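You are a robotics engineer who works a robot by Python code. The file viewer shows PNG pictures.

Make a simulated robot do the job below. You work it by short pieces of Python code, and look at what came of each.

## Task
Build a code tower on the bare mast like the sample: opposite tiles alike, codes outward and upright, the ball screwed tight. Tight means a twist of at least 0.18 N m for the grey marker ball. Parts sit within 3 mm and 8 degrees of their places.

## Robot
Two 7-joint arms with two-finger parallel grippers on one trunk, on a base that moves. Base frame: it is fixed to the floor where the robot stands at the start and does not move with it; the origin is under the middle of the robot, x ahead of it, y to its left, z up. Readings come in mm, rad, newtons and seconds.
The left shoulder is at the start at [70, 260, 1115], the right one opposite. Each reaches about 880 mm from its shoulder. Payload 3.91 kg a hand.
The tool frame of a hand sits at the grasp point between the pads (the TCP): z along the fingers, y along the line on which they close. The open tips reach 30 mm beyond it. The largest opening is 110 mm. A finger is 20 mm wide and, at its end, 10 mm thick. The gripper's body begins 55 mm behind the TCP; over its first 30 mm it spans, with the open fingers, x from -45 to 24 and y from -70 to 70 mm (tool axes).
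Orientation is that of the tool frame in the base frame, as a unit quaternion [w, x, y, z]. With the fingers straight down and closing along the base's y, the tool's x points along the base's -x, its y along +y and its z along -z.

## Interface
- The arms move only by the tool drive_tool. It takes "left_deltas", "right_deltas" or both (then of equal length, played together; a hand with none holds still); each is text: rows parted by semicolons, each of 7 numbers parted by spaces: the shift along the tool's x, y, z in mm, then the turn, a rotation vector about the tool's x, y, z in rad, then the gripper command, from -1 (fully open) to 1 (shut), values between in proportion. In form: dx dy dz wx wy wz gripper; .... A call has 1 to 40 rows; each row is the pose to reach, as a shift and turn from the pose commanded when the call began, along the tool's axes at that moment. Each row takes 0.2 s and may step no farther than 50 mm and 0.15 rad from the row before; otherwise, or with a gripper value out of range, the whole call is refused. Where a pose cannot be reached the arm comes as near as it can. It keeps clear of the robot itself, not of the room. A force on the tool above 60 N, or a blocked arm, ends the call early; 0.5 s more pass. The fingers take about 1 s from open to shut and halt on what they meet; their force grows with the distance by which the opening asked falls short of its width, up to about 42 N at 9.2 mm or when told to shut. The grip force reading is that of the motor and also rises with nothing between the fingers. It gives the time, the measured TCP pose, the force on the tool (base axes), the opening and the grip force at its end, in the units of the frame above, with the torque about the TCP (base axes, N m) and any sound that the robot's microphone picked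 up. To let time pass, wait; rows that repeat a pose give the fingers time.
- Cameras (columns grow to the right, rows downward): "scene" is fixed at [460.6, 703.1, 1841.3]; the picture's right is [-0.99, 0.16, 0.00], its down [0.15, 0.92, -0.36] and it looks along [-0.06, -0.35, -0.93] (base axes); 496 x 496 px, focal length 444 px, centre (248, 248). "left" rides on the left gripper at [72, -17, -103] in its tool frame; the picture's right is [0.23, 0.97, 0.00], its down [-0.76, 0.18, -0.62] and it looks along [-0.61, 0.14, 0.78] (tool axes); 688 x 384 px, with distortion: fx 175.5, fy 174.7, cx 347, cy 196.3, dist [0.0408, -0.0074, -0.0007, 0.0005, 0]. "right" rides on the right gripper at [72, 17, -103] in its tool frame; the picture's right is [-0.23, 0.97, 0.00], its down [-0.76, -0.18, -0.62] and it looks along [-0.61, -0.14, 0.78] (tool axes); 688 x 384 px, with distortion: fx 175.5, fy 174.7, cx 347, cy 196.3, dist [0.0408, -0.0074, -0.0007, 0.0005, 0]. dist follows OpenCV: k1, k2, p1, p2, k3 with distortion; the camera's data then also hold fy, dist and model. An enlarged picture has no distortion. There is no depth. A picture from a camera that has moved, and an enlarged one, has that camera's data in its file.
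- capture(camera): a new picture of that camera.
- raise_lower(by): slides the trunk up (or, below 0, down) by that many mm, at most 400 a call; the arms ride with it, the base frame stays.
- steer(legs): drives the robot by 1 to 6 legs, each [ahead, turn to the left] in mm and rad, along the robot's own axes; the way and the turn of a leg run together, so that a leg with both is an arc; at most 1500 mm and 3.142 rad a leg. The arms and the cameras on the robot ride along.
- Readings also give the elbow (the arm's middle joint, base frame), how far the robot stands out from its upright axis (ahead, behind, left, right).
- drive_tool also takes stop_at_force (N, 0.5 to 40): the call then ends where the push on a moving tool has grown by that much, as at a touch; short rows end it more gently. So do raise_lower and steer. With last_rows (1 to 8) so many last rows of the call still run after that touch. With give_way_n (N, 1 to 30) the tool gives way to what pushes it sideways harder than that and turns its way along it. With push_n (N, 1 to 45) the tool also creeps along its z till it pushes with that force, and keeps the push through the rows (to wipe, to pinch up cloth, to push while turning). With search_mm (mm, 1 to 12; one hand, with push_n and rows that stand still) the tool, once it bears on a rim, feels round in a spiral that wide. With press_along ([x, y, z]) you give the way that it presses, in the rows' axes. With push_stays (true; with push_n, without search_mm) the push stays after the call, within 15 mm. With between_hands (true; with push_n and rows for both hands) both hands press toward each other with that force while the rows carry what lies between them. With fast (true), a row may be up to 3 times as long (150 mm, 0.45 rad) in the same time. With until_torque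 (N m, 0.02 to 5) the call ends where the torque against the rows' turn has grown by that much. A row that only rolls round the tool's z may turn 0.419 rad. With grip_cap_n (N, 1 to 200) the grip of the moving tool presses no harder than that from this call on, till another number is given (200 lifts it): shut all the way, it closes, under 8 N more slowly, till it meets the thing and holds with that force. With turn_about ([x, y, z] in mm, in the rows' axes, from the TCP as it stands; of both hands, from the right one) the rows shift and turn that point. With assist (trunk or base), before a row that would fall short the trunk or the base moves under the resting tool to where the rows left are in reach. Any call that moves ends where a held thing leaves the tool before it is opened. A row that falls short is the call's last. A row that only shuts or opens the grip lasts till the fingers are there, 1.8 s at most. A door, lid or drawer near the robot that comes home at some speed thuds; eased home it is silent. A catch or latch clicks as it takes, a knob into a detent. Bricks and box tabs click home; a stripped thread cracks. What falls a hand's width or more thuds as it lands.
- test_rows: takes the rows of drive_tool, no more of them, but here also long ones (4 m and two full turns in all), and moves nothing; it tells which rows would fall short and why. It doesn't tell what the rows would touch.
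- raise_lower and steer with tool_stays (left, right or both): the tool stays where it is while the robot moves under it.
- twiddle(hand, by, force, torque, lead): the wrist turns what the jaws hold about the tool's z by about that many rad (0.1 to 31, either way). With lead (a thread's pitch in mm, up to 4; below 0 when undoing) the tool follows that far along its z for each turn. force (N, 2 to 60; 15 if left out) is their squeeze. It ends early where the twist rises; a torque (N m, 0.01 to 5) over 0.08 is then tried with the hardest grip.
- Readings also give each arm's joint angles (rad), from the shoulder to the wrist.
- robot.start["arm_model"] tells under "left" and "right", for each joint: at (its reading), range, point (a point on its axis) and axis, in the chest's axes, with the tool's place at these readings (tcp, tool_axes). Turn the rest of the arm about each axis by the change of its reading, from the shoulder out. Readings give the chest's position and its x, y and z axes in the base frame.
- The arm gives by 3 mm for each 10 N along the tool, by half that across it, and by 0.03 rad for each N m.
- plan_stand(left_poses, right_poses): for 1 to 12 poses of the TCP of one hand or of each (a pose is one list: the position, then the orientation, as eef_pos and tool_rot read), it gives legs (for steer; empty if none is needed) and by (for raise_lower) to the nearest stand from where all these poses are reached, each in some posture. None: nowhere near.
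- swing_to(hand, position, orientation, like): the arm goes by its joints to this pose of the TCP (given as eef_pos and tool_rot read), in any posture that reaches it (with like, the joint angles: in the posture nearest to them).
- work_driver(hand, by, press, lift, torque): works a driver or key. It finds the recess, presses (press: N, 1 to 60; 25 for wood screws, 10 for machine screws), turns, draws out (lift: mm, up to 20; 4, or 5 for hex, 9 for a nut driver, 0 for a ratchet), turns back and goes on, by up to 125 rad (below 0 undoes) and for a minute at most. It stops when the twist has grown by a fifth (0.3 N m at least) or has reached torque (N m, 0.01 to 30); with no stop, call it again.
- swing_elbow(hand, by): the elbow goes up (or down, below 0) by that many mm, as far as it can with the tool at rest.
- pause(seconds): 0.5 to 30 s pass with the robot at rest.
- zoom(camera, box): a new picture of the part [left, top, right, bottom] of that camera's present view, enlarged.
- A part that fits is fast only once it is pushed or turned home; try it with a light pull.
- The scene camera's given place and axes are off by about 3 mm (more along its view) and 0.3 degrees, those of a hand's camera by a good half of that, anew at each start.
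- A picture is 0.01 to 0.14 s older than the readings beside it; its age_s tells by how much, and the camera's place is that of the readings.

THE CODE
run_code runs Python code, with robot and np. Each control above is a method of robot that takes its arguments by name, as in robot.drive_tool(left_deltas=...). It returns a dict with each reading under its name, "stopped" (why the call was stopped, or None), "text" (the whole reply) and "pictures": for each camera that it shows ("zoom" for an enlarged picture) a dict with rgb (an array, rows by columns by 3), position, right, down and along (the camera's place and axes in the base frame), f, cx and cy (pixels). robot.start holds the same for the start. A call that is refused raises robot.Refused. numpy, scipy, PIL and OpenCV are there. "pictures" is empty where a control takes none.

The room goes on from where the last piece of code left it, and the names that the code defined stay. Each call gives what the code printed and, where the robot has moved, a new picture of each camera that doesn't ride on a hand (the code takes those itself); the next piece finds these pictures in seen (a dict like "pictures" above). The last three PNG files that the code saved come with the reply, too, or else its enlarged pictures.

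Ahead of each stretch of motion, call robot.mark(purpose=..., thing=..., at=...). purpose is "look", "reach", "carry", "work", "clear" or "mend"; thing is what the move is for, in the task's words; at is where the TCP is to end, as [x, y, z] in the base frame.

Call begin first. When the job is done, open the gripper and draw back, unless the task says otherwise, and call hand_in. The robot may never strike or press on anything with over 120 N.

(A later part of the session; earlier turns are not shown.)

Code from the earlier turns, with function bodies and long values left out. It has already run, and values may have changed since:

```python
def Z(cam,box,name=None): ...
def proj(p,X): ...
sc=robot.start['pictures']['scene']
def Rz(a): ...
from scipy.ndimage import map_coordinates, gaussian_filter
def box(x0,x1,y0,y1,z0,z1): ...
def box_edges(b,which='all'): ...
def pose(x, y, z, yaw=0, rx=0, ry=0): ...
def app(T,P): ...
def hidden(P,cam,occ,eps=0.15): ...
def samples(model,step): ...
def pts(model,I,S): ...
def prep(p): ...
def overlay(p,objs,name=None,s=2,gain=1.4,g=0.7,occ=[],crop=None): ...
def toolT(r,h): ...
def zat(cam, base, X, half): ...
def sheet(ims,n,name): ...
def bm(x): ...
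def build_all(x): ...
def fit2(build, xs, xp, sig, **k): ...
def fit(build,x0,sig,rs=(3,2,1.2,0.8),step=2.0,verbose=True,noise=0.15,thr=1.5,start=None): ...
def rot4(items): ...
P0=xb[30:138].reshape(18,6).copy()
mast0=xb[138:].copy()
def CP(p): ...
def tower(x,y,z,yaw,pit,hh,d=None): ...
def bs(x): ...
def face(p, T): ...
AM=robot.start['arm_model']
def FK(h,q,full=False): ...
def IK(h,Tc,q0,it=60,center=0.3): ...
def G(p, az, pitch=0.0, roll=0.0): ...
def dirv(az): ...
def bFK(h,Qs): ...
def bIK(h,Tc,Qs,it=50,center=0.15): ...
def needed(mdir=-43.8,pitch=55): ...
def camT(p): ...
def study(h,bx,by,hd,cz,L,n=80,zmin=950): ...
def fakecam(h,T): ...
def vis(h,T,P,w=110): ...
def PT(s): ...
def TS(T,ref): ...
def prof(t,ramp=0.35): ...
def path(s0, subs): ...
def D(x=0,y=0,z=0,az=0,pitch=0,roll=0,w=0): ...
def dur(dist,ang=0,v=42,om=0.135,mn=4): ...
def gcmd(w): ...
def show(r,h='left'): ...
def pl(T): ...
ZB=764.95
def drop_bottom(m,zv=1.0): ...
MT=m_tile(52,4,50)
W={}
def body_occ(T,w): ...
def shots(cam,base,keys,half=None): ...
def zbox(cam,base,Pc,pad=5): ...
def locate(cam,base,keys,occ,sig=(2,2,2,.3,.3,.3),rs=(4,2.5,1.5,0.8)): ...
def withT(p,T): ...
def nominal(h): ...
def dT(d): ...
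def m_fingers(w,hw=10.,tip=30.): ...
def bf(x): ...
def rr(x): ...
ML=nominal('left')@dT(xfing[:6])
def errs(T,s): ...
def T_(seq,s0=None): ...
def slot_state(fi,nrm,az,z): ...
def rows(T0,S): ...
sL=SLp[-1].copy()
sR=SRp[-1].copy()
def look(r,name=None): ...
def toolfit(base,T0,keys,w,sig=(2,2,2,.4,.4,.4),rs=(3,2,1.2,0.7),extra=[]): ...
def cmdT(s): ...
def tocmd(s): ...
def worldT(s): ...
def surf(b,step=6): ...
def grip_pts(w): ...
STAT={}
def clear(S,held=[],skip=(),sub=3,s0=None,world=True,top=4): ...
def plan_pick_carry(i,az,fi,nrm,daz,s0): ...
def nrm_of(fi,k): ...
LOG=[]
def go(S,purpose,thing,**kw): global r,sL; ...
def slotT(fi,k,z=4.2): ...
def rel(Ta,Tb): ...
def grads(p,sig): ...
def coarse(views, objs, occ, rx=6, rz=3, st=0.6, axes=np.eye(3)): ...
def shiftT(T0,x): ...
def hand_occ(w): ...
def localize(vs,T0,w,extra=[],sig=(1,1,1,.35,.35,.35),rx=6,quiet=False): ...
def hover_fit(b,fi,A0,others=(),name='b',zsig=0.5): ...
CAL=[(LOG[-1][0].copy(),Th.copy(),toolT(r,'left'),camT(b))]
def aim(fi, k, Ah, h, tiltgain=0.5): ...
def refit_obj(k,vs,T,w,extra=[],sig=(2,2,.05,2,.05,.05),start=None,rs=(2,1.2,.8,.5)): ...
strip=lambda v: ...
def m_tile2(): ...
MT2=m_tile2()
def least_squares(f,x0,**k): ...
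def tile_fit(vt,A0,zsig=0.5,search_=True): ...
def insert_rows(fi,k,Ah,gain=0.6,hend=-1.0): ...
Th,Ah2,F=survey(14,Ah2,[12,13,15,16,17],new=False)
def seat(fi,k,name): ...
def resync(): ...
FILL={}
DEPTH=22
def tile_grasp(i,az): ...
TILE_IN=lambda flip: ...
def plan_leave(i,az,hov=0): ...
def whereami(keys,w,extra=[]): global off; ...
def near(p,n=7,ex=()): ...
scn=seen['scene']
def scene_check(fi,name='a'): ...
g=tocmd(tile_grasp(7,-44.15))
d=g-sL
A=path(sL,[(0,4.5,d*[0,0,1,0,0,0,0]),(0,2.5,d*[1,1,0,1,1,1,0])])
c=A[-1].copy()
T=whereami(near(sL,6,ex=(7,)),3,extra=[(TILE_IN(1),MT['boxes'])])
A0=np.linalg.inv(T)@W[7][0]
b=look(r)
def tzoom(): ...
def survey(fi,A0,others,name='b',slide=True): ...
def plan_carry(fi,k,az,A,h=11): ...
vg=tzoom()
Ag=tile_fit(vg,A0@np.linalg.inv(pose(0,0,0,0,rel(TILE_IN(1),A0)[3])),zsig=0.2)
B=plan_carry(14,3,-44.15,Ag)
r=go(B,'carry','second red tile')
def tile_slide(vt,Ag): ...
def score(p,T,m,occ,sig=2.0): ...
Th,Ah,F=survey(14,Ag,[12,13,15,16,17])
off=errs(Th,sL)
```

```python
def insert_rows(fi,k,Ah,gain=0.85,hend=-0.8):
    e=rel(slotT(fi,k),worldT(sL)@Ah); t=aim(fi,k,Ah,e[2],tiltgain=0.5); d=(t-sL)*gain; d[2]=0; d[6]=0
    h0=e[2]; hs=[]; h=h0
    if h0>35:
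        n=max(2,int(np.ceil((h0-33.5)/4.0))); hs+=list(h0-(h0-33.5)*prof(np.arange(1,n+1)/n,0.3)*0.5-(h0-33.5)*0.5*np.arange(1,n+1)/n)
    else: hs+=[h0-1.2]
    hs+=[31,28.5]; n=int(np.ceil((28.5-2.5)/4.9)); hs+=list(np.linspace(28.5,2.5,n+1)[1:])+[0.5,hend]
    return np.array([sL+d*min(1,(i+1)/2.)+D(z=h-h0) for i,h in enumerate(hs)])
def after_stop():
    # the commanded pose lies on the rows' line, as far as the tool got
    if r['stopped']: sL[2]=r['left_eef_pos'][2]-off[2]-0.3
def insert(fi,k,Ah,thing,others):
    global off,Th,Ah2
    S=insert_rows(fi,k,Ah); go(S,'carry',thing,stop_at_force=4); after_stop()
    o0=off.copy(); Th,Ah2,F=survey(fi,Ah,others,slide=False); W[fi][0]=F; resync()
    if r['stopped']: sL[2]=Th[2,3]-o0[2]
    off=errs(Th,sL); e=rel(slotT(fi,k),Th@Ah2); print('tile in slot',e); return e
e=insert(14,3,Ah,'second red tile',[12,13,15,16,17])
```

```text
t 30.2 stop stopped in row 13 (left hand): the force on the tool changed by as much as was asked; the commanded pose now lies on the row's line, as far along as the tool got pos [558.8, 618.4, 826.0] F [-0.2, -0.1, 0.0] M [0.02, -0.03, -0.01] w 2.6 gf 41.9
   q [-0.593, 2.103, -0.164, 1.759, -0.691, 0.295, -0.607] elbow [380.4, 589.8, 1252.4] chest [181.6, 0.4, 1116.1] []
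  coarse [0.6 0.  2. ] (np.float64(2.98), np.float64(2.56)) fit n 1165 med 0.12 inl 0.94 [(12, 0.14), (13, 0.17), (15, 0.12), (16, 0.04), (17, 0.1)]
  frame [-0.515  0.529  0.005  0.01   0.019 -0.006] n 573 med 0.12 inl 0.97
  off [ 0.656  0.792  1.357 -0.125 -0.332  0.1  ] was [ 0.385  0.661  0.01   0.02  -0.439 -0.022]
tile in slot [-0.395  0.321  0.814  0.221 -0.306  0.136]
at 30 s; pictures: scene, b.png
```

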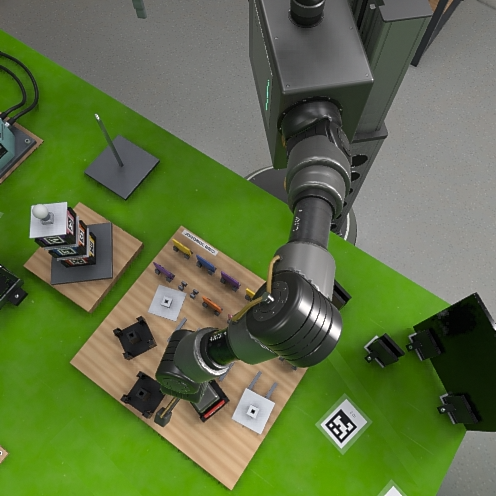

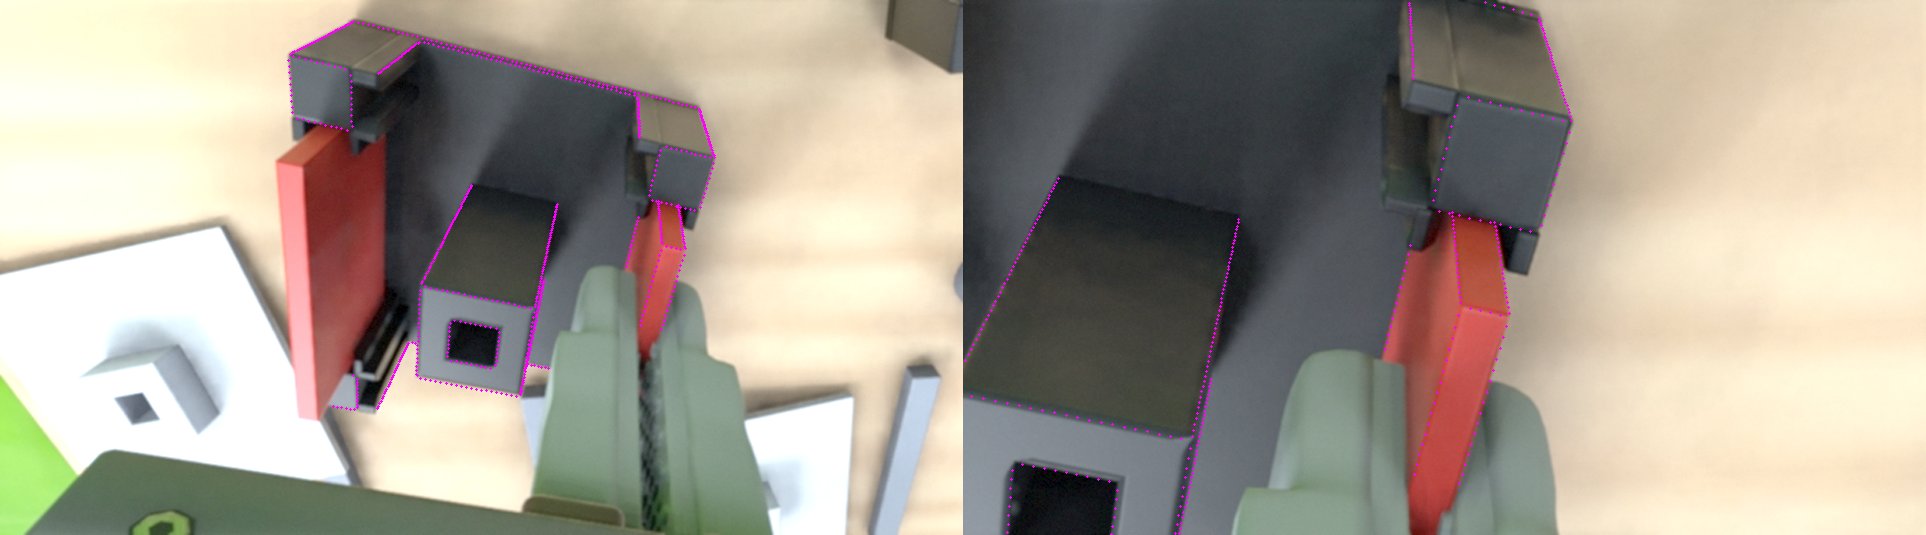

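```python
def ok(t): 
    if 'every row is in reach' not in t: raise RuntimeError(t)
def test(S): ok(robot.test_rows(left_deltas=rows(PT(sL),np.atleast_2d(S)))['text']); assert rows.mx[0]<=50 and rows.mx[1]<=0.15, rows.mx
def fetch(i,az,prev,thing):
    global Ag,r,off
    o,S=plan_leave(i,az,hov=DEPTH+8); cl=clear(np.vstack([o,S]),top=3); print(len(S),cl); assert cl[0][1][0]>1.5; test(np.vstack([o,S]))
    go(o,'clear',prev); go(S,'reach',thing); assert not r['stopped']
    T=whereami(near(sL),20); assert fit.q[2]>0.8 and np.abs(off[:3]).max()<5
    v,ob,oc=localize.bd(); q=[q for q in v if q['key']==i][0]; overlay(q,ob,'c',s=1,occ=oc)
    # the tile itself, against its neighbours
    W[i][0]=refit_obj(i,[q],T,20,sig=(1,.5,.05,.3,.5,.05),rs=(1.2,.8,.5))
    grasp(i,az,thing)
def grasp(i,az,thing):
    global Ag
    g=tocmd(tile_grasp(i,az)); d=g-sL; d[6]=0; fl=int(abs(az+44.15)<1)
    A=path(sL,[(0,4.5,d*[0,0,1,0,0,0,0]),(0,2.5,d*[1,1,0,1,1,1,0])]); c=A[-1].copy(); c[6]=0
    go(np.vstack([A,c]),'reach',thing); assert not r['stopped'] and 2<r['left_grip_width']<4.5
    T=whereami(near(sL,7,ex=(i,)),3,extra=[(TILE_IN(fl),MT['boxes'])]); e=rel(TILE_IN(fl),np.linalg.inv(T)@W[i][0]); print('tile in hand',e)
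    Ag=tile_fit(tzoom(),TILE_IN(fl)@pose(0,0,np.clip(e[2],-2,2)),zsig=0.3); W.pop(i)
def plan_carry(fi,k,az,A,h=9):
    nrm=nrm_of(fi,k); daz=(nrm-225.85); daz=min([daz+360*j for j in (-2,-1,0,1)],key=lambda d:abs(az+d-50))
    Tw=slotT(fi,k)@pose(0,0.7,31.8-1+h)@np.linalg.inv(A); h_=tocmd(np.r_[Tw[:3,3],az+daz,0,0,0]); d=h_-sL; d[6]=0
    n=dur(np.hypot(d[0],d[1]),d[3]); up_=ZB+55+18+(80-DEPTH)-(sL[2]+off[2])
    return path(sL,[(0,4,D(z=14)),(1.8,5,D(z=up_-14)),(3.9,n,d*[1,1,0,1,1,1,0]),(3.9+n-1.8,4.5,D(z=d[2]-up_))])
def others(fi): return [k for k in near(W[fi][0][:3,3],8,ex=(fi,))]
def bring(i,az,fi,k,thing):
    global Ah,Th,off
    B=plan_carry(fi,k,az,Ag); cl=clear(B,held=[(Ag,MT2['boxes'])],skip=('board','table','rack%d'%i),top=3); print(len(B),B[-1],cl); assert cl[0][1][0]>1.5; test(B)
    go(B,'carry',thing); assert not r['stopped']
    Th,Ah,F=survey(fi,Ag,others(fi)); W[fi][0]=F; resync(); off=errs(Th,sL); e=rel(slotT(fi,k),Th@Ah); print('over slot',e); return e
seat(14,3,'red')
fetch(5,-44.15,'second red tile','yellow tile'); e=bring(5,-44.15,14,0,'yellow tile')
```

```text
17 [(('hand', 'in14_3'), (2.8, 2.3)), (('hand', 14), (5.4, 0.0)), (('hand', 5), (11.3, 17.0))]
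t 31.0 stop None pos [557.6, 617.7, 826.8] F [0.2, 0.5, 0.6] M [-0.01, -0.02, 0.01] w 10.3 gf 0.0
   q [-0.59, 2.101, -0.168, 1.761, -0.691, 0.293, -0.609] elbow [380.4, 587.5, 1253.3] chest [181.7, 0.4, 1116.1] []
t 34.8 stop None pos [559.3, 276.9, 852.9] F [-0.1, 0.6, -0.5] M [0.01, 0.03, 0.0] w 19.5 gf 0.0
   q [-1.021, 2.538, 0.728, 2.388, -0.913, -0.019, -0.761] elbow [536.6, 458.3, 1264.5] chest [181.6, 0.2, 1115.8] []
  coarse [ 0.6 -2.4 -0. ] (np.float64(2.93), np.float64(2.23)) fit n 585 med 0.11 inl 0.91 [(5, 0.12), (4, 0.09), (11, 0.06), (15, 0.13)]
  off [ 1.783 -1.925 -0.217  0.153  0.011  0.176] was [ 0.656  0.792  0.01  -0.125 -0.332  0.1  ]
n 200 med|e| 0.08 inl 0.98
  moved [ 0.118 -0.18   0.002 -0.114 -0.289 -0.003]
t 36.5 stop None pos [560.4, 280.6, 823.4] F [0.1, 1.0, 0.0] M [0.0, -0.01, 0.03] w 3.0 gf 41.9
   q [-1.101, 2.531, 0.7, 2.365, -0.885, -0.106, -0.798] elbow [548.2, 461.6, 1237.0] chest [181.7, 0.3, 1115.8] []
  coarse [ 0.6  1.2 -1. ] (np.float64(3.01), np.float64(2.5)) fit n 382 med 0.08 inl 0.91 [(11, 0.07), (15, 0.09)]
  off [ 2.408 -0.947 -0.934  0.043  0.058  0.306] was [ 1.783 -1.925 -0.217  0.153  0.011  0.176]
tile in hand [-0.184  1.097  0.715 -0.041 -0.046 -0.301]
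  tile [-0.337  0.146  0.059  0.41  -1.122  0.014] n 195 med 0.04 inl 0.99
31 [570.619 663.792 866.916 119.067  -0.066  -0.03    0.   ] [(('load', 'in14_3'), (3.5, 28.3)), (('load', 'in14_1'), (4.6, 30.0)), (('load', 14), (8.8, 30.0))]
t 43.3 stop None pos [568.9, 660.0, 866.0] F [0.5, 0.3, 0.7] M [0.02, -0.02, -0.01] w 2.9 gf 41.7
   q [-0.56, 1.925, 0.148, 1.545, -1.136, 0.307, 0.677] elbow [345.3, 613.3, 1214.4] chest [181.7, 0.6, 1116.4] []
  slide [-0.088 -0.143  0.178 -0.066  0.089  0.009] n 204 med 0.03 inl 1.00
  coarse [-3.6  2.4 -0. ] (np.float64(2.68), np.float64(2.16)) fit n 733 med 0.11 inl 0.92 [(17, 0.07), (16, 0.13), (13, 0.12), (8, 0.21), (6, 0.11)]
  frame [ 0.546 -0.348 -0.186  0.028  0.037  0.008] n 604 med 0.13 inl 0.94
  off [-1.177  1.26  -0.779  0.178 -0.09   0.132] was [ 2.408 -0.947 -0.934  0.043  0.058  0.306]
over slot [-3.255 -1.895 40.339  0.127 -0.894 -0.178]
at 43 s; pictures: scene, c.png, b.png
```

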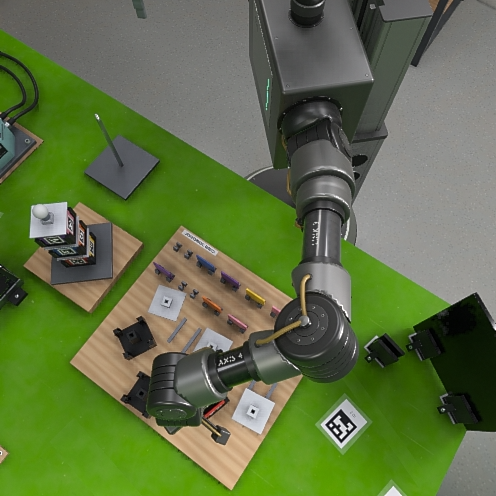

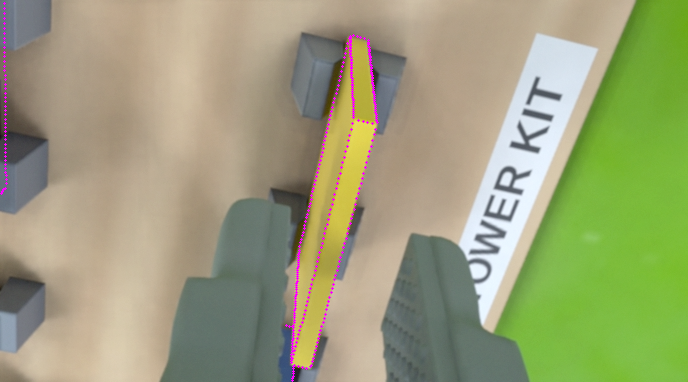

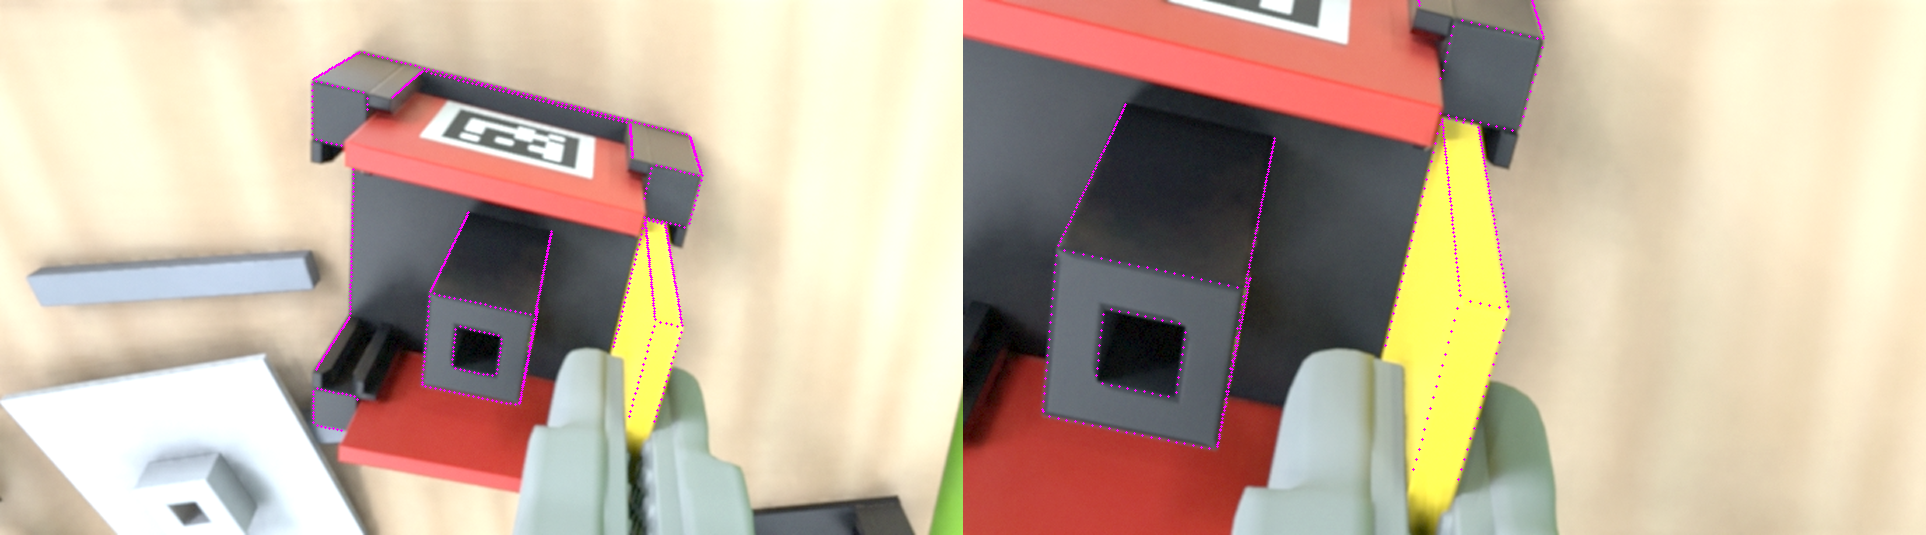

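```python
def m_tile2():
    b=box(-26,26,-2,2,0,50); E=box_edges(b); E+=[e for e in E if abs(e[0][1]-e[1][1])>1]*5
    return dict(boxes=[b],edges=E)
def settle(fi,k,thing,h=35,gain=0.85):
    global Ah,Th,off
    t=aim(fi,k,Ah,h); d=t-sL; d[[0,1,3,4,5]]*=gain; go(path(sL,[(0,3,d*[1,1,0,1,1,1,0]),(0.5,3.5,d*[0,0,1,0,0,0,0])]),'carry',thing)
    Th,Ah,F=survey(fi,Ah,others(fi),slide=False); W[fi][0]=F; resync(); off=errs(Th,sL); e=rel(slotT(fi,k),Th@Ah); print('over slot',e); return e
_ir=insert_rows
def insert_rows(fi,k,Ah): return _ir(fi,k,Ah,hend=0.4)
e=settle(14,0,'yellow tile')
if abs(e[0])<1.2 and abs(e[1])<2: e=insert(14,0,Ah,'yellow tile',others(14))
```

```text
t 44.4 stop None pos [572.8, 659.9, 859.6] F [-0.8, -0.5, -0.3] M [-0.01, 0.03, 0.0] w 2.9 gf 42.0
   q [-0.59, 1.93, 0.161, 1.545, -1.117, 0.307, 0.689] elbow [349.3, 616.2, 1212.9] chest [181.6, 0.5, 1116.4] []
  coarse [-0.6 -0.6  1. ] (np.float64(2.78), np.float64(2.31)) fit n 683 med 0.10 inl 0.94 [(17, 0.06), (16, 0.13), (13, 0.1), (8, 0.24), (6, 0.09)]
  frame [-0.007 -0.003  0.036 -0.06   0.035  0.007] n 595 med 0.12 inl 0.95
  off [-1.645  1.118 -0.537 -0.128 -0.312 -0.042] was [-1.177  1.26  -0.779  0.178 -0.09   0.132]
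over slot [-0.278 -0.721 35.216  0.124 -0.925 -0.135]
t 47.0 stop None pos [572.2, 659.4, 827.6] F [0.1, -0.3, 2.5] M [-0.03, -0.01, 0.03] w 2.9 gf 41.6
   q [-0.716, 1.929, 0.187, 1.534, -1.026, 0.278, 0.714] elbow [365.6, 615.2, 1200.3] chest [181.3, 0.1, 1116.5] []
  coarse [-0.6  0.6  1. ] (np.float64(3.22), np.float64(2.55)) fit n 461 med 0.09 inl 0.92 [(17, 0.05), (16, 0.1), (13, 0.12), (8, 0.1), (6, 0.36)]
  frame [-0.699  0.373  0.032  0.334  0.024  0.03 ] n 570 med 0.13 inl 0.93
  off [-1.969  1.624  0.655  0.027 -0.276 -0.121] was [-1.645  1.118 -0.537 -0.128 -0.312 -0.042]
tile in slot [-0.275  0.363  1.573  0.145 -0.403 -0.432]
at 47 s; pictures: scene, b.png
```

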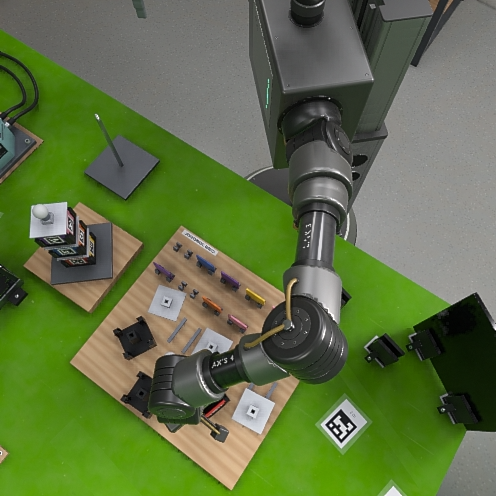

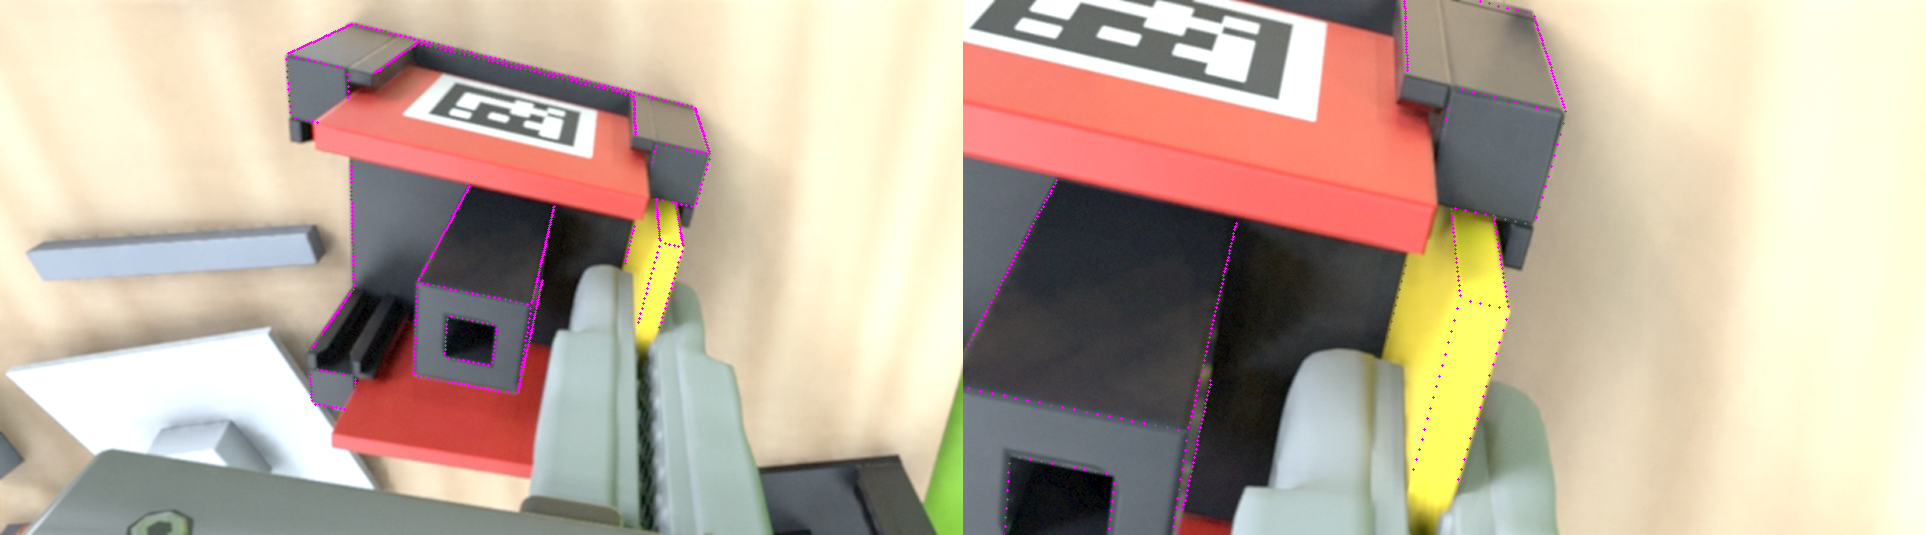

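```python
def predict(s,verbose=False):
    C_=CAL[2:]; Y=np.array([errs(c[1],c[0]) for c in C_]); w=0.93**np.arange(len(C_))[::-1]
    def feat(s): c,s_=np.cos(np.radians(s[3])),np.sin(np.radians(s[3])); x,y=(s[0]-550)/150,(s[1]-520)/150; return np.array([[1,0,c,-s_,x,y,0,0],[0,1,s_,c,0,0,x,y]])
    A=np.vstack([feat(c[0])*k for c,k in zip(C_,w)]); y=(Y[:,:2]*w[:,None]).ravel()
    p=np.linalg.solve(A.T@A+np.diag([.01,.01,.2,.2,1.5,1.5,1.5,1.5]),A.T@y)
    if verbose: print(p,'rms',np.sqrt(np.mean((np.vstack([feat(c[0]) for c in C_])@p-Y[:,:2].ravel())**2)))
    o=np.average(Y,0,w); o[:2]=feat(s)@p; o[2]=np.average(Y[-4:,2]); return o
predict(sL,True)
def tocmd_far(s):
    global off
    o=off; off=predict(s); c=tocmd(s); off=o; return c
def plan_leave(i,az,hov=0):
    o=sL.copy(); o[6]=11; g=tocmd_far(tile_grasp(i,az)); d=g-o; top=ZB+55+30+14-off[2]
    n=dur(np.hypot(d[0],d[1]),d[3]); dd=d*[1,1,0,1,1,1,0]
    return o,path(o,[(0,4.5,D(z=top-o[2])),(2.6,n,dd),(3,4,D(w=9)),(2.6+n-2.2,4,D(z=g[2]+hov-top))])
def plan_carry(fi,k,az,A,h=8):
    nrm=nrm_of(fi,k); daz=(nrm-225.85); daz=min([daz+360*j for j in (-2,-1,0,1)],key=lambda d:abs(az+d-50))
    Tw=slotT(fi,k)@pose(0,0.6,31.8+h)@np.linalg.inv(A); h_=tocmd_far(np.r_[Tw[:3,3],az+daz,0,0,0]); d=h_-sL; d[6]=0
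    n=dur(np.hypot(d[0],d[1]),d[3]); up_=ZB+55+18+(80-DEPTH)-(sL[2]+off[2]); plan_carry.o=predict(h_)
    return path(sL,[(0,4,D(z=14)),(1.8,5,D(z=up_-14)),(3.9,n,d*[1,1,0,1,1,1,0]),(3.9+n-1.8,4.5,D(z=d[2]-up_))])
def bring(i,az,fi,k,thing):
    global Ah,Th,off
    B=plan_carry(fi,k,az,Ag); off=plan_carry.o; cl=clear(B[3:],held=[(Ag,MT2['boxes'])],skip=('board','table','rack%d'%i),top=3); print(len(B),B[-1],cl); assert cl[0][1][0]>1.5; test(B)
    go(B,'carry',thing); assert not r['stopped']
    Th,Ah,F=survey(fi,Ag,others(fi)); W[fi][0]=F; resync(); off=errs(Th,sL); e=rel(slotT(fi,k),Th@Ah); print('over slot',e); return e
MT2=m_tile2()
seat(14,0,'yellow')
fetch(2,135.85,'yellow tile','second yellow tile'); e=bring(2,135.85,14,2,'second yellow tile')
```

```text
[-0.25  -0.071  1.23   0.177  0.014 -0.685  0.077  0.308] rms 0.4712439135892426
15 [(('hand', 'in14_0'), (2.5, 0.7)), (('hand', 14), (5.6, 0.0)), (('hand', 2), (12.0, 15.0))]
Traceback (most recent call last):
  File "code60", line 29, in <module>
    fetch(2,135.85,'yellow tile','second yellow tile'); e=bring(2,135.85,14,2,'second yellow tile')
    ~~~~~^^^^^^^^^^^^^^^^^^^^^^^^^^^^^^^^^^^^^^^^^^^^^
  File "code58", line 7, in fetch
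    o,S=plan_leave(i,az,hov=DEPTH+8); cl=clear(np.vstack([o,S]),top=3); print(len(S),cl); assert cl[0][1][0]>1.5; test(np.vstack([o,S]))
                                                                                                                  ~~~~^^^^^^^^^^^^^^^^^^
  File "code58", line 4, in test
    def test(S): ok(robot.test_rows(left_deltas=rows(PT(sL),np.atleast_2d(S)))['text']); assert rows.mx[0]<=50 and rows.mx[1]<=0.15, rows.mx
                 ~~^^^^^^^^^^^^^^^^^^^^^^^^^^^^^^^^^^^^^^^^^^^^^^^^^^^^^^^^^^^^^^^^^^^^
  File "code58", line 3, in ok
    if 'every row is in reach' not in t: raise RuntimeError(t)
                                         ^^^^^^^^^^^^^^^^^^^^^
RuntimeError: left hand would fall short: row 11, 12, 13, 14, 15, 16 (row 11: joint 4 at its end (1 is at the shoulder); short by 9.0 mm and 0.017 rad; the last pose is in reach with the trunk moved by 100.0 mm; with assist the robot looks for a place from which the rows are in reach)
at 47 s; pictures: scene
```

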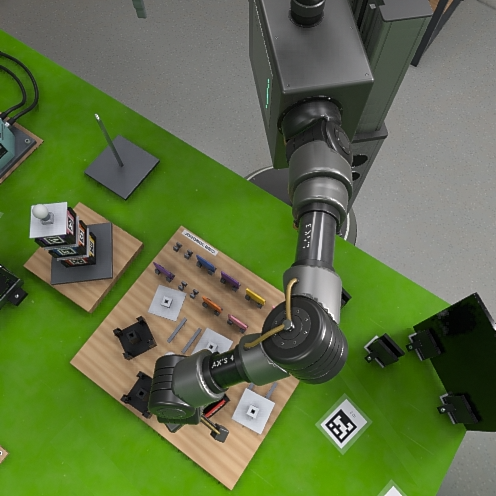

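```python
L=[]
for i in (1,2,3,4): L.append(('tile%d hi'%i,G([*P0[i,:2],885],135.8)))
for i in (12,13): L.append(('slot%d'%i,G(np.r_[P0[i,:2],827]+31*dirv(P0[i,3]),P0[i,3]+90)))
L.append(('frame13 -41',G(np.r_[P0[13,:2],799]-41*dirv(-41),-41,45))); L.append(('frame12 19',G(np.r_[P0[12,:2],799]-41*dirv(19),19,45)))
L.append(('mast803',G(np.r_[mast0[:2],803]-41*dirv(-43.8),-43.8,45)));L.append(('mast1040',G(np.r_[mast0[:2],1040]-41*dirv(-43.8),-43.8,45)))
for cz in (1215,1245): print(cz); study('left',181,0,0,cz,L)
```

```text
1215
tile1 hi       [-0.67  2.23 -0.87  2.49  0.08 -0.42  1.18] m 0.02 [ 398.  574. 1370.]
               [ 0.54  1.87 -1.26  2.51 -0.92 -0.36  1.37] m 0.00 [ 217.  631. 1290.]
tile2 hi       none 6
tile3 hi       none 2
tile4 hi       [-1.09  2.47  0.38  2.45 -0.68 -0.33  2.18] m 0.06 [ 534.  486. 1330.]
               [ 1.77  0.92 -2.21  2.46 -1.16 -0.28  2.24] m 0.05 [ 498.  547. 1246.]
slot12         [ 1.55  0.87 -2.05  1.26 -1.1   0.13  0.75] m 0.37 [ 516.  532. 1195.]
slot13         [ 1.48  0.92 -2.08  0.79 -1.1   0.36  0.83] m 0.37 [ 501.  543. 1178.]
               [ 0.77  0.55  0.76  0.77 -1.12 -1.8  -0.5 ] m 0.21 [ 482.  477. 1007.]
frame13 -41    [ 0.92  1.32 -1.66  1.04 -0.21  0.76 -2.16] m 0.84 [ 349.  618. 1137.]
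               [ 0.86  0.98 -0.52  0.09 -1.44  0.32  2.84] m 0.03 [ 438.  565. 1090.]
frame12 19     [-0.14  0.81 -0.08  1.98 -0.42 -1.   -1.85] m 0.54 [244. 534. 952.]
               [ 0.63  1.26 -1.36  1.98 -0.09 -0.95 -1.33] m 0.53 [ 342.  611. 1101.]
mast803        [ 1.01  0.5  -1.69  1.92 -0.35 -0.82 -1.65] m 0.60 [ 543.  415. 1029.]
mast1040       [ 1.66  0.43 -1.57  2.26 -1.12 -0.59 -0.62] m 0.26 [ 607.  388. 1248.]
1245
tile1 hi       [-0.73  2.13 -0.76  2.44  0.   -0.46  1.19] m 0.07 [ 389.  592. 1366.]
               [ 0.67  1.8  -1.45  2.45 -0.9  -0.43  1.32] m 0.06 [ 220.  636. 1290.]
tile2 hi       [-0.92  2.19 -0.29  2.49 -0.28 -0.53  1.56] m 0.03 [ 439.  573. 1350.]
               [ 1.67  1.51 -2.22  2.51 -1.21 -0.43  1.72] m 0.00 [ 301.  636. 1231.]
tile3 hi       [-1.09  2.36  0.07  2.47 -0.45 -0.5   1.9 ] m 0.04 [ 505.  525. 1342.]
               [ 1.6   1.19 -2.14  2.5  -1.21 -0.42  2.02] m 0.01 [ 415.  602. 1233.]
tile4 hi       [ 1.62  0.94 -2.12  2.41 -1.19 -0.35  2.19] m 0.11 [ 496.  550. 1240.]
               [-1.15  2.57  0.25  2.39 -0.49 -0.38  2.13] m 0.00 [ 557.  460. 1349.]
slot12         [ 1.49  0.84 -2.07  1.2  -1.03  0.14  0.75] m 0.44 [ 521.  524. 1208.]
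               [ 0.6   0.18  0.7   1.27 -0.75 -1.95 -1.2 ] m 0.06 [479. 348. 955.]
slot13         [ 1.39  0.88 -2.05  0.7  -1.05  0.38  0.81] m 0.41 [ 508.  533. 1184.]
               [ 0.74  0.6   0.61  0.68 -1.08 -1.62 -0.47] m 0.38 [ 472.  490. 1039.]
frame13 -41    [ 0.82  1.25 -1.6   0.94 -0.17  0.79 -2.17] m 0.83 [ 359.  609. 1142.]
               [ 0.66  0.92 -2.24  0.06  1.23  0.88 -0.84] m 0.02 [ 387.  547. 1037.]
frame12 19     [-0.12  0.87 -0.26  1.9  -0.21 -0.94 -1.9 ] m 0.61 [250. 545. 994.]
               [ 1.01  1.2  -1.95  1.91  0.11 -0.93 -1.26] m 0.61 [ 385.  601. 1148.]
mast803        [ 0.56  0.45 -1.12  1.84 -0.48 -0.84 -2.09] m 0.68 [450. 401. 954.]
mast1040       [ 1.54  0.43 -1.53  2.24 -1.14 -0.66 -0.7 ] m 0.28 [ 607.  390. 1235.]
               [ 0.63  0.07 -0.87  2.24  1.1  -1.99  2.45] m 0.02 [490. 264. 950.]
at 47 s; pictures: none, as the robot has not moved
```

```python
o=sL.copy(); o[6]=11; go(o,'clear','yellow tile')
robot.mark(purpose='clear',thing='yellow tile (trunk up, to reach the near tiles)',at=[float(sL[0]),float(sL[1]),float(sL[2]+140)])
r=robot.raise_lower(by=140); show(r); sL[2]+=140; sR[2]+=140
T=whereami([12,13,14,15,16,17,8,6,9],11)
g=tocmd_far(tile_grasp(2,135.85))
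def tl(i,az,fi,k,a2): return [tile_grasp(i,az)+D(z=42),tile_grasp(i,az),tile_grasp(i,az)+D(z=72),slot_state(fi,nrm_of(fi,k),a2,896),slot_state(fi,nrm_of(fi,k),a2,827),slot_state(fi,nrm_of(fi,k),a2,865)]
print(T_(tl(2,135.85,14,2,119)+tl(3,135.85,12,2,109)+tl(1,135.85,12,1,19)+tl(4,135.85,13,0,-41)))
```

```text
t 47.8 stop None pos [573.6, 658.7, 827.8] F [1.0, -0.4, -0.3] M [-0.01, 0.02, 0.01] w 10.4 gf 0.0
   q [-0.719, 1.929, 0.188, 1.534, -1.025, 0.278, 0.717] elbow [363.1, 611.8, 1198.0] chest [181.6, 0.3, 1116.4] []
t 50.1 stop None pos [572.6, 658.8, 965.9] F [0.7, 1.2, -0.4] M [-0.03, 0.01, -0.01] w 10.4 gf 0.0
   q [-0.719, 1.929, 0.188, 1.532, -1.026, 0.278, 0.717] elbow [362.2, 614.8, 1338.3] chest [182.6, 0.1, 1255.1] []
  coarse [ 0.6  0.  -1. ] (np.float64(2.96), np.float64(2.14)) fit n 1617 med 0.13 inl 0.91 [(12, 0.1), (13, 0.15), (14, 0.17), (15, 0.08), (16, 0.17), (17, 0.09), (8, 0.11), (6, 0.12), (9, 0.1)]
  off [-1.623  1.745 -1.336 -0.041 -0.22   0.115] was [-1.969  1.624  0.655  0.027 -0.276 -0.121]
left hand would fall short: row 3 (row 3: joint 4 at its end (1 is at the shoulder); short by 11.0 mm and 0.0 rad; another posture of the arm reaches the last pose; with assist the robot looks for a place from which the rows are in reach)
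at 50 s; pictures: scene, 367_zoom.png, 368_zoom.png, 369_zoom.png
```

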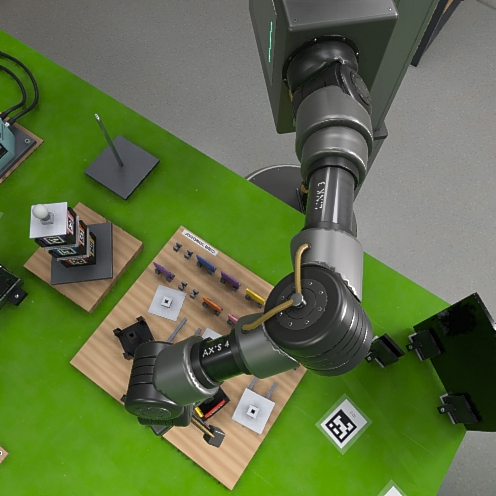

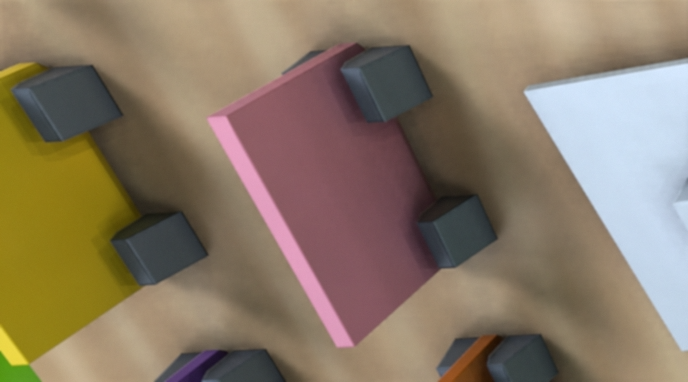

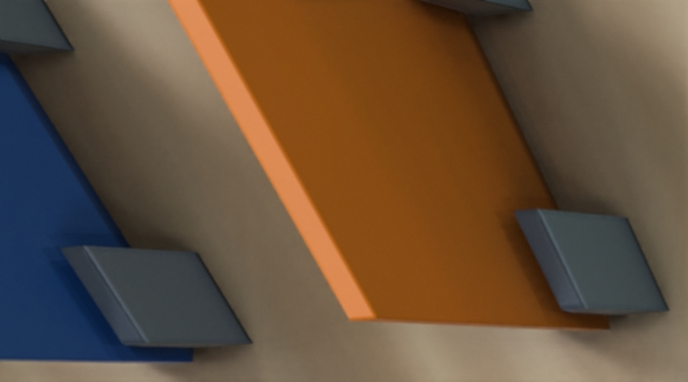

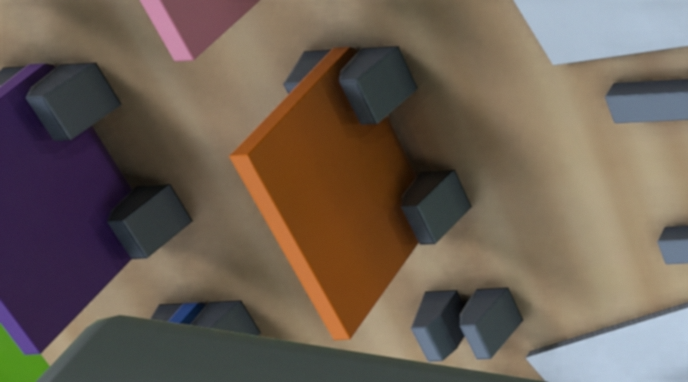

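```python
sL[2]-=1.3; off[2]+=1.3; CAL[-1][0][2]-=1.3
def at_tile(i,az,thing):
    T=whereami(near(sL),20); assert fit.q[2]>0.8 and np.abs(off[:3]).max()<5
    v,ob,oc=localize.bd(); q=[q for q in v if q['key']==i][0]; overlay(q,ob,'c',s=1,occ=oc)
    W[i][0]=refit_obj(i,[q],T,20,sig=(1,.5,.05,.3,.5,.05),rs=(1.2,.8,.5))
    grasp(i,az,thing)
def fetch(i,az,prev,thing):
    o,S=plan_leave(i,az,hov=DEPTH+8); cl=clear(np.vstack([o,S]),top=3); print(len(S),cl); assert cl[0][1][0]>1.5; test(np.vstack([o,S]))
    go(o,'clear',prev); go(S,'reach',thing); assert not r['stopped']; at_tile(i,az,thing)
g=tocmd_far(tile_grasp(2,135.85))+D(z=DEPTH+8); d=g-sL
S=path(sL,[(0,10,d*[1,1,0,1,1,1,1]),(0,11.5,d*[0,0,1,0,0,0,0])]); print(clear(S)); test(S)
go(S,'reach','second yellow tile'); at_tile(2,135.85,'second yellow tile'); e=bring(2,135.85,14,2,'second yellow tile')
```

```text
[(('hand', 2), (11.2, 11.0))]
t 53.0 stop None pos [398.8, 433.2, 854.4] F [-0.2, 0.0, 0.5] M [0.03, -0.01, -0.04] w 19.7 gf 0.1
   q [-1.141, 1.906, 0.155, 2.421, -0.681, -0.565, 1.6] elbow [378.3, 612.7, 1277.4] chest [181.1, 0.5, 1253.1] []
  coarse [ 0.6 -2.4  1. ] (np.float64(2.57), np.float64(2.15)) fit n 512 med 0.07 inl 0.99 [(2, 0.11), (3, 0.09), (8, 0.06), (1, 0.04), (9, 0.09)]
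  off [-1.018 -0.499  1.028  0.168  0.192 -0.092] was [-1.623  1.745 -0.036 -0.041 -0.22   0.115]
n 198 med|e| 0.09 inl 0.98
  moved [-0.014 -0.094  0.004  0.042 -0.134  0.004]
t 53.8 stop None pos [399.6, 433.8, 845.8] F [0.9, -0.5, 0.0] M [0.08, 0.03, -0.01] w 19.7 gf 0.2
   q [-1.145, 2.019, -0.002, 2.396, -0.456, -0.583, 1.553] elbow [414.3, 601.9, 1291.3] chest [181.9, -0.2, 1251.6] []
Traceback (most recent call last):
  File "code63", line 13, in <module>
    go(S,'reach','second yellow tile'); at_tile(2,135.85,'second yellow tile'); e=bring(2,135.85,14,2,'second yellow tile')
                                        ~~~~~~~^^^^^^^^^^^^^^^^^^^^^^^^^^^^^^^
  File "code63", line 7, in at_tile
    grasp(i,az,thing)
    ~~~~~^^^^^^^^^^^^
  File "code58", line 18, in grasp
    go(np.vstack([A,c]),'reach',thing); assert not r['stopped'] and 2<r['left_grip_width']<4.5
                                               ^^^^^^^^^^^^^^^^^^^^^^^^^^^^^^^^^^^^^^^^^^^^^^^
AssertionError
at 54 s; pictures: scene, c.png
```

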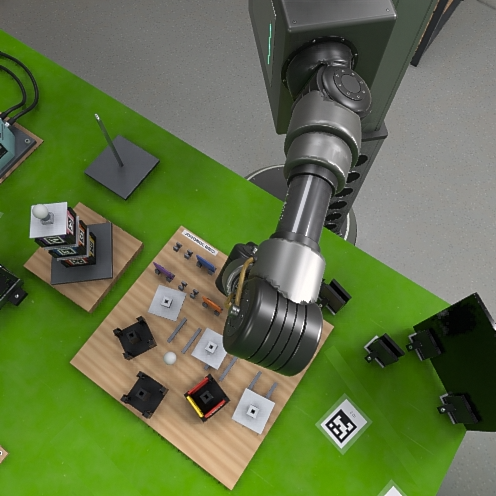

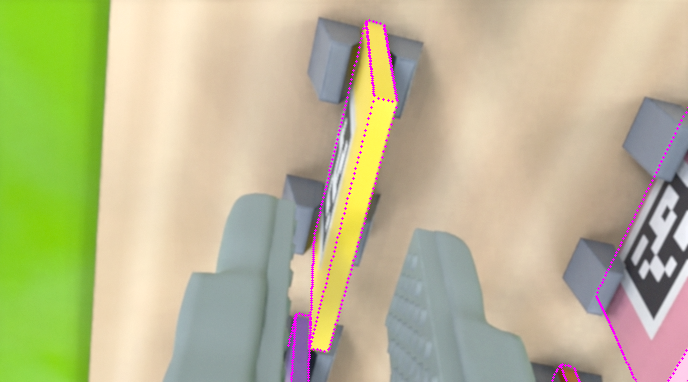

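```python
print(r['text']); print(sL); print(LOG[-2][1]['text'][-500:])
```

```text
time: 53.8
left_eef_pos: [399.6, 433.8, 845.8]
left_tool_rot: [0.002, 0.372, 0.928, -0.001]
left_contact_force: [0.9, -0.5, 0.0]
left_wrist_torque: [0.08, 0.03, -0.01]
left_grip_width: 19.7
left_finger_force: 0.2
left_joint angles: [-1.145, 2.019, -0.002, 2.396, -0.456, -0.583, 1.553]
left_elbow: [414.3, 601.9, 1291.3]
left hand out of reach, approached as far as the arm can: row 2 (row 2: joint 1 at its end (1 is at the shoulder); short by 4.0 mm and 0.0 rad)
right_eef_pos: [545.4, -239.7, 1253.5]
right_tool_rot: [-0.003, 0.131, 0.991, -0.001]
right_contact_force: [-0.1, -0.4, -0.2]
right_wrist_torque: [-0.01, 0.07, 0.03]
right_grip_width: 110.2
right_finger_force: 0.0
right_joint angles: [2.595, 0.651, -1.906, 2.271, -1.286, 0.817, -2.85]
right_elbow: [423.0, -464.7, 1519.8]
left joints allow a turn about the tool's z of: [4.538, -1.396]
trunk travel left (down, up): [-765.0, 175.0]
robot x, y, heading: [178.3, 2.0, 0.003]
stands out: [411.0, 284.0, 684.0, 541.0]
chest position: [181.9, -0.2, 1251.6]
chest axes: [[1.0, 0.0021, -0.0012], [-0.0021, 1.0, 0.0005], [0.0012, -0.0005, 1.0]]
[400.834 438.177 821.898 135.942  -0.255  -0.013   0.   ]
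right_wrist_torque: [-0.02, 0.01, 0.0]
right_grip_width: 110.2
right_finger_force: 0.0
right_joint angles: [2.595, 0.651, -1.906, 2.271, -1.286, 0.815, -2.85]
right_elbow: [423.0, -464.7, 1519.8]
left joints allow a turn about the tool's z of: [4.538, -1.396]
trunk travel left (down, up): [-765.0, 175.0]
robot x, y, heading: [178.2, 2.0, 0.003]
stands out: [410.0, 284.0, 697.0, 540.0]
chest position: [181.1, 0.5, 1253.1]
chest axes: [[1.0, 0.002, -0.0001], [-0.002, 1.0, 0.0], [0.0001, 0.0, 1.0]]
at 54 s; pictures: none, as the robot has not moved
```

```python
def chestT(r):
    T=np.eye(4); T[:3,:3]=Rz(0.002); T[:3,3]=[181.6,0.3,r['chest position'][2]]; return T
def selfmotion(Tw,q0,C_,n=60,st=0.08):
    Tc=np.linalg.inv(C_)@Tw; out={}; rg0=AM['left']['range']; rg=np.array(rg0)
    AM['left']['range']=(rg+[-0.6,0.6]).tolist()
    try:
        q0=bIK('left',Tc,[q0],it=25,center=0)[0][0]
        for sg in (1,-1):
            q=q0.copy(); prev=None; L=[]
            for k in range(n):
                p,R,Ps,As=bFK('left',q[None]); J=np.concatenate([np.cross(As,p[:,None]-Ps)/200,As],2)[0].T; v=np.linalg.svd(J)[2][-1]
                if prev is None: v*=sg*np.sign(v[2])
                elif v@prev<0: v=-v
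                prev=v; L.append((q.copy(),app(C_,Ps[0,3]),np.minimum(q-rg[:,0],rg[:,1]-q).min())); q=bIK('left',Tc,[q+st*v],it=4,center=0)[0][0]
                if L[-1][2]<-0.35: break
            out[sg]=L
    finally: AM['left']['range']=rg0
    return out
q=np.array(r['left_joint angles'])
for z in (846,823):
    o=selfmotion(G([400,437.8,z],135.85),q,chestT(r)); print(z)
    for L_ in (o[1][::-1][::4],o[-1][::4]):
        for qq,el,m in L_: print(qq.round(2),el.round(),'%.2f'%m)
```

```text
846
[-1.51  1.72  0.71  2.4  -0.95 -0.55  1.59] [ 327.  632. 1233.] -0.36
[-1.33  1.77  0.46  2.4  -0.86 -0.56  1.58] [ 341.  629. 1246.] -0.17
[-1.19  1.85  0.23  2.4  -0.72 -0.56  1.57] [ 365.  622. 1265.] -0.04
[-1.14  1.98  0.03  2.39 -0.52 -0.57  1.55] [ 401.  607. 1288.] 0.02
[-1.13  2.02 -0.01  2.39 -0.46 -0.57  1.54] [ 411.  602. 1293.] 0.02
[-1.16  2.17 -0.16  2.39 -0.22 -0.58  1.52] [ 454.  577. 1308.] -0.01
[-1.21  2.32 -0.29  2.39  0.02 -0.58  1.5 ] [ 496.  544. 1312.] -0.06
[-1.28  2.46 -0.41  2.39  0.27 -0.58  1.47] [ 534.  508. 1306.] -0.13
[-1.37  2.6  -0.53  2.39  0.51 -0.57  1.45] [ 566.  469. 1288.] -0.22
[-1.47  2.73 -0.66  2.4   0.75 -0.56  1.43] [ 590.  430. 1261.] -0.32
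823
[-1.5   1.79  0.56  2.34 -0.78 -0.58  1.52] [ 349.  627. 1232.] -0.35
[-1.36  1.86  0.33  2.34 -0.65 -0.59  1.52] [ 373.  620. 1248.] -0.20
[-1.28  1.98  0.11  2.34 -0.46 -0.59  1.51] [ 408.  606. 1267.] -0.12
[-1.27  2.02  0.07  2.34 -0.41 -0.59  1.51] [ 418.  601. 1272.] -0.12
[-1.27  2.17 -0.1   2.34 -0.18 -0.59  1.51] [ 461.  575. 1284.] -0.12
[-1.31  2.33 -0.24  2.34  0.06 -0.59  1.5 ] [ 504.  541. 1287.] -0.16
[-1.38  2.48 -0.37  2.34  0.3  -0.59  1.49] [ 542.  503. 1279.] -0.23
[-1.46  2.62 -0.5   2.34  0.54 -0.59  1.48] [ 573.  462. 1261.] -0.31
at 54 s; pictures: none, as the robot has not moved
```

```python
sL[2]=845.2; sL[6]=20; o0=off.copy()
T=whereami(near(sL),20); print(T[:3,3],rel(TILE_IN(0),np.linalg.inv(T)@W[2][0]))
for cz in (1228,):
    C_=chestT(r); C_[2,3]=cz
    for nm,Tw,q0 in [('F3 near slot',PT(slot_state(14,nrm_of(14,2),119,866)),[-0.7,1.9,0.1,1.7,-1,0.1,0.7])]:
        o=selfmotion(Tw,np.array(q0),C_,n=70); print(nm)
        for L_ in (o[1][::-1][::5],o[-1][::5]):
            for qq,el,m in L_: print(qq.round(2),el.round(),'%.2f'%m)
L=[]
for i in (0,1,2,3,4): L+=[('tile%d'%i,G([*P0[i,:2],823],135.8)),('tile%d hov'%i,G([*P0[i,:2],855],135.8))]
study('left',181,0,0,1228,L)
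```

```text
coarse [ 0.   1.2 -0. ] (np.float64(2.6), np.float64(2.35)) fit n 458 med 0.06 inl 0.98 [(2, 0.09), (8, 0.05), (3, 0.11), (1, 0.03), (9, 0.08)]
  off [-0.492  0.127  0.612  0.296  0.263  0.187] was [-1.018 -0.499  1.028  0.168  0.192 -0.092]
[400.342 438.304 845.812] [ -0.258   0.611 -22.883  -0.22    0.145  -0.351]
F3 near slot
[-1.55  1.63  1.18  1.66 -1.2  -0.03  0.64] [ 301.  637. 1218.] -0.39
[-1.28  1.64  0.88  1.66 -1.17 -0.02  0.65] [ 303.  636. 1224.] -0.13
[-1.02  1.66  0.58  1.67 -1.13  0.    0.67] [ 307.  636. 1233.] 0.13
[-0.8   1.71  0.28  1.69 -1.04  0.04  0.7 ] [ 315.  634. 1250.] 0.36
[-0.72  1.78  0.1   1.7  -0.93  0.08  0.75] [ 327.  630. 1269.] 0.44
[-0.71  1.93 -0.13  1.73 -0.68  0.15  0.85] [ 359.  616. 1307.] 0.44
[-0.79  2.1  -0.3   1.75 -0.39  0.2   0.97] [ 400.  593. 1336.] 0.37
[-0.89  2.25 -0.45  1.76 -0.1   0.22  1.09] [ 445.  563. 1350.] 0.26
[-1.01  2.4  -0.6   1.75  0.19  0.22  1.21] [ 490.  530. 1347.] 0.14
[-1.15  2.53 -0.76  1.74  0.48  0.19  1.33] [ 531.  497. 1328.] -0.00
[-1.3   2.64 -0.92  1.72  0.77  0.13  1.45] [ 563.  466. 1294.] -0.15
[-1.47  2.72 -1.09  1.69  1.04  0.04  1.56] [ 585.  440. 1249.] -0.31
tile0          [ 1.64  2.07 -2.26  2.24 -1.08 -0.4   0.88] m 0.27 [  91.  603. 1197.]
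               [ 0.31  1.85 -1.58  2.25 -0.33 -0.38  0.92] m 0.26 [ 227.  632. 1300.]
tile0 hov      [-0.6   2.05 -1.11  2.32  0.19 -0.34  0.94] m 0.20 [ 346.  609. 1343.]
               [ 0.72  1.95 -1.74  2.32 -0.59 -0.34  0.95] m 0.20 [ 173.  622. 1310.]
tile1          [-0.79  1.94 -0.58  2.35 -0.19 -0.51  1.2 ] m 0.16 [ 354.  619. 1295.]
               [ 0.5   1.71 -1.45  2.35 -0.73 -0.5   1.22] m 0.16 [ 244.  639. 1248.]
tile1 hov      [-0.7   2.05 -0.71  2.42 -0.1  -0.48  1.2 ] m 0.10 [ 369.  605. 1333.]
               [ 0.96  1.77 -1.71  2.43 -0.95 -0.45  1.3 ] m 0.09 [ 211.  637. 1250.]
tile2          [ 1.29  1.46 -2.04  2.4  -1.04 -0.55  1.6 ] m 0.11 [ 313.  633. 1196.]
               [ 0.18  1.43 -0.78  2.41 -1.24 -0.53  1.61] m 0.11 [ 285.  632. 1160.]
tile2 hov      [-1.01  2.24 -0.3   2.46 -0.17 -0.55  1.53] m 0.05 [ 459.  563. 1323.]
               [ 1.5   1.5  -2.11  2.49 -1.17 -0.48  1.69] m 0.03 [ 304.  635. 1208.]
tile3          [ 1.37  1.19 -2.04  2.39 -1.14 -0.52  1.9 ] m 0.13 [ 412.  600. 1180.]
tile3 hov      [ 1.53  1.19 -2.12  2.47 -1.19 -0.45  1.99] m 0.05 [ 415.  602. 1206.]
               [-1.14  2.39  0.04  2.44 -0.38 -0.52  1.88] m 0.01 [ 517.  516. 1316.]
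tile4          [ 1.33  0.97 -1.9   2.3  -1.25 -0.45  2.08] m 0.21 [ 481.  555. 1162.]
tile4 hov      [ 1.57  0.94 -2.11  2.38 -1.18 -0.38  2.16] m 0.14 [ 496.  550. 1211.]
at 54 s; pictures: 388_zoom.png, 389_zoom.png, 390_zoom.png
```

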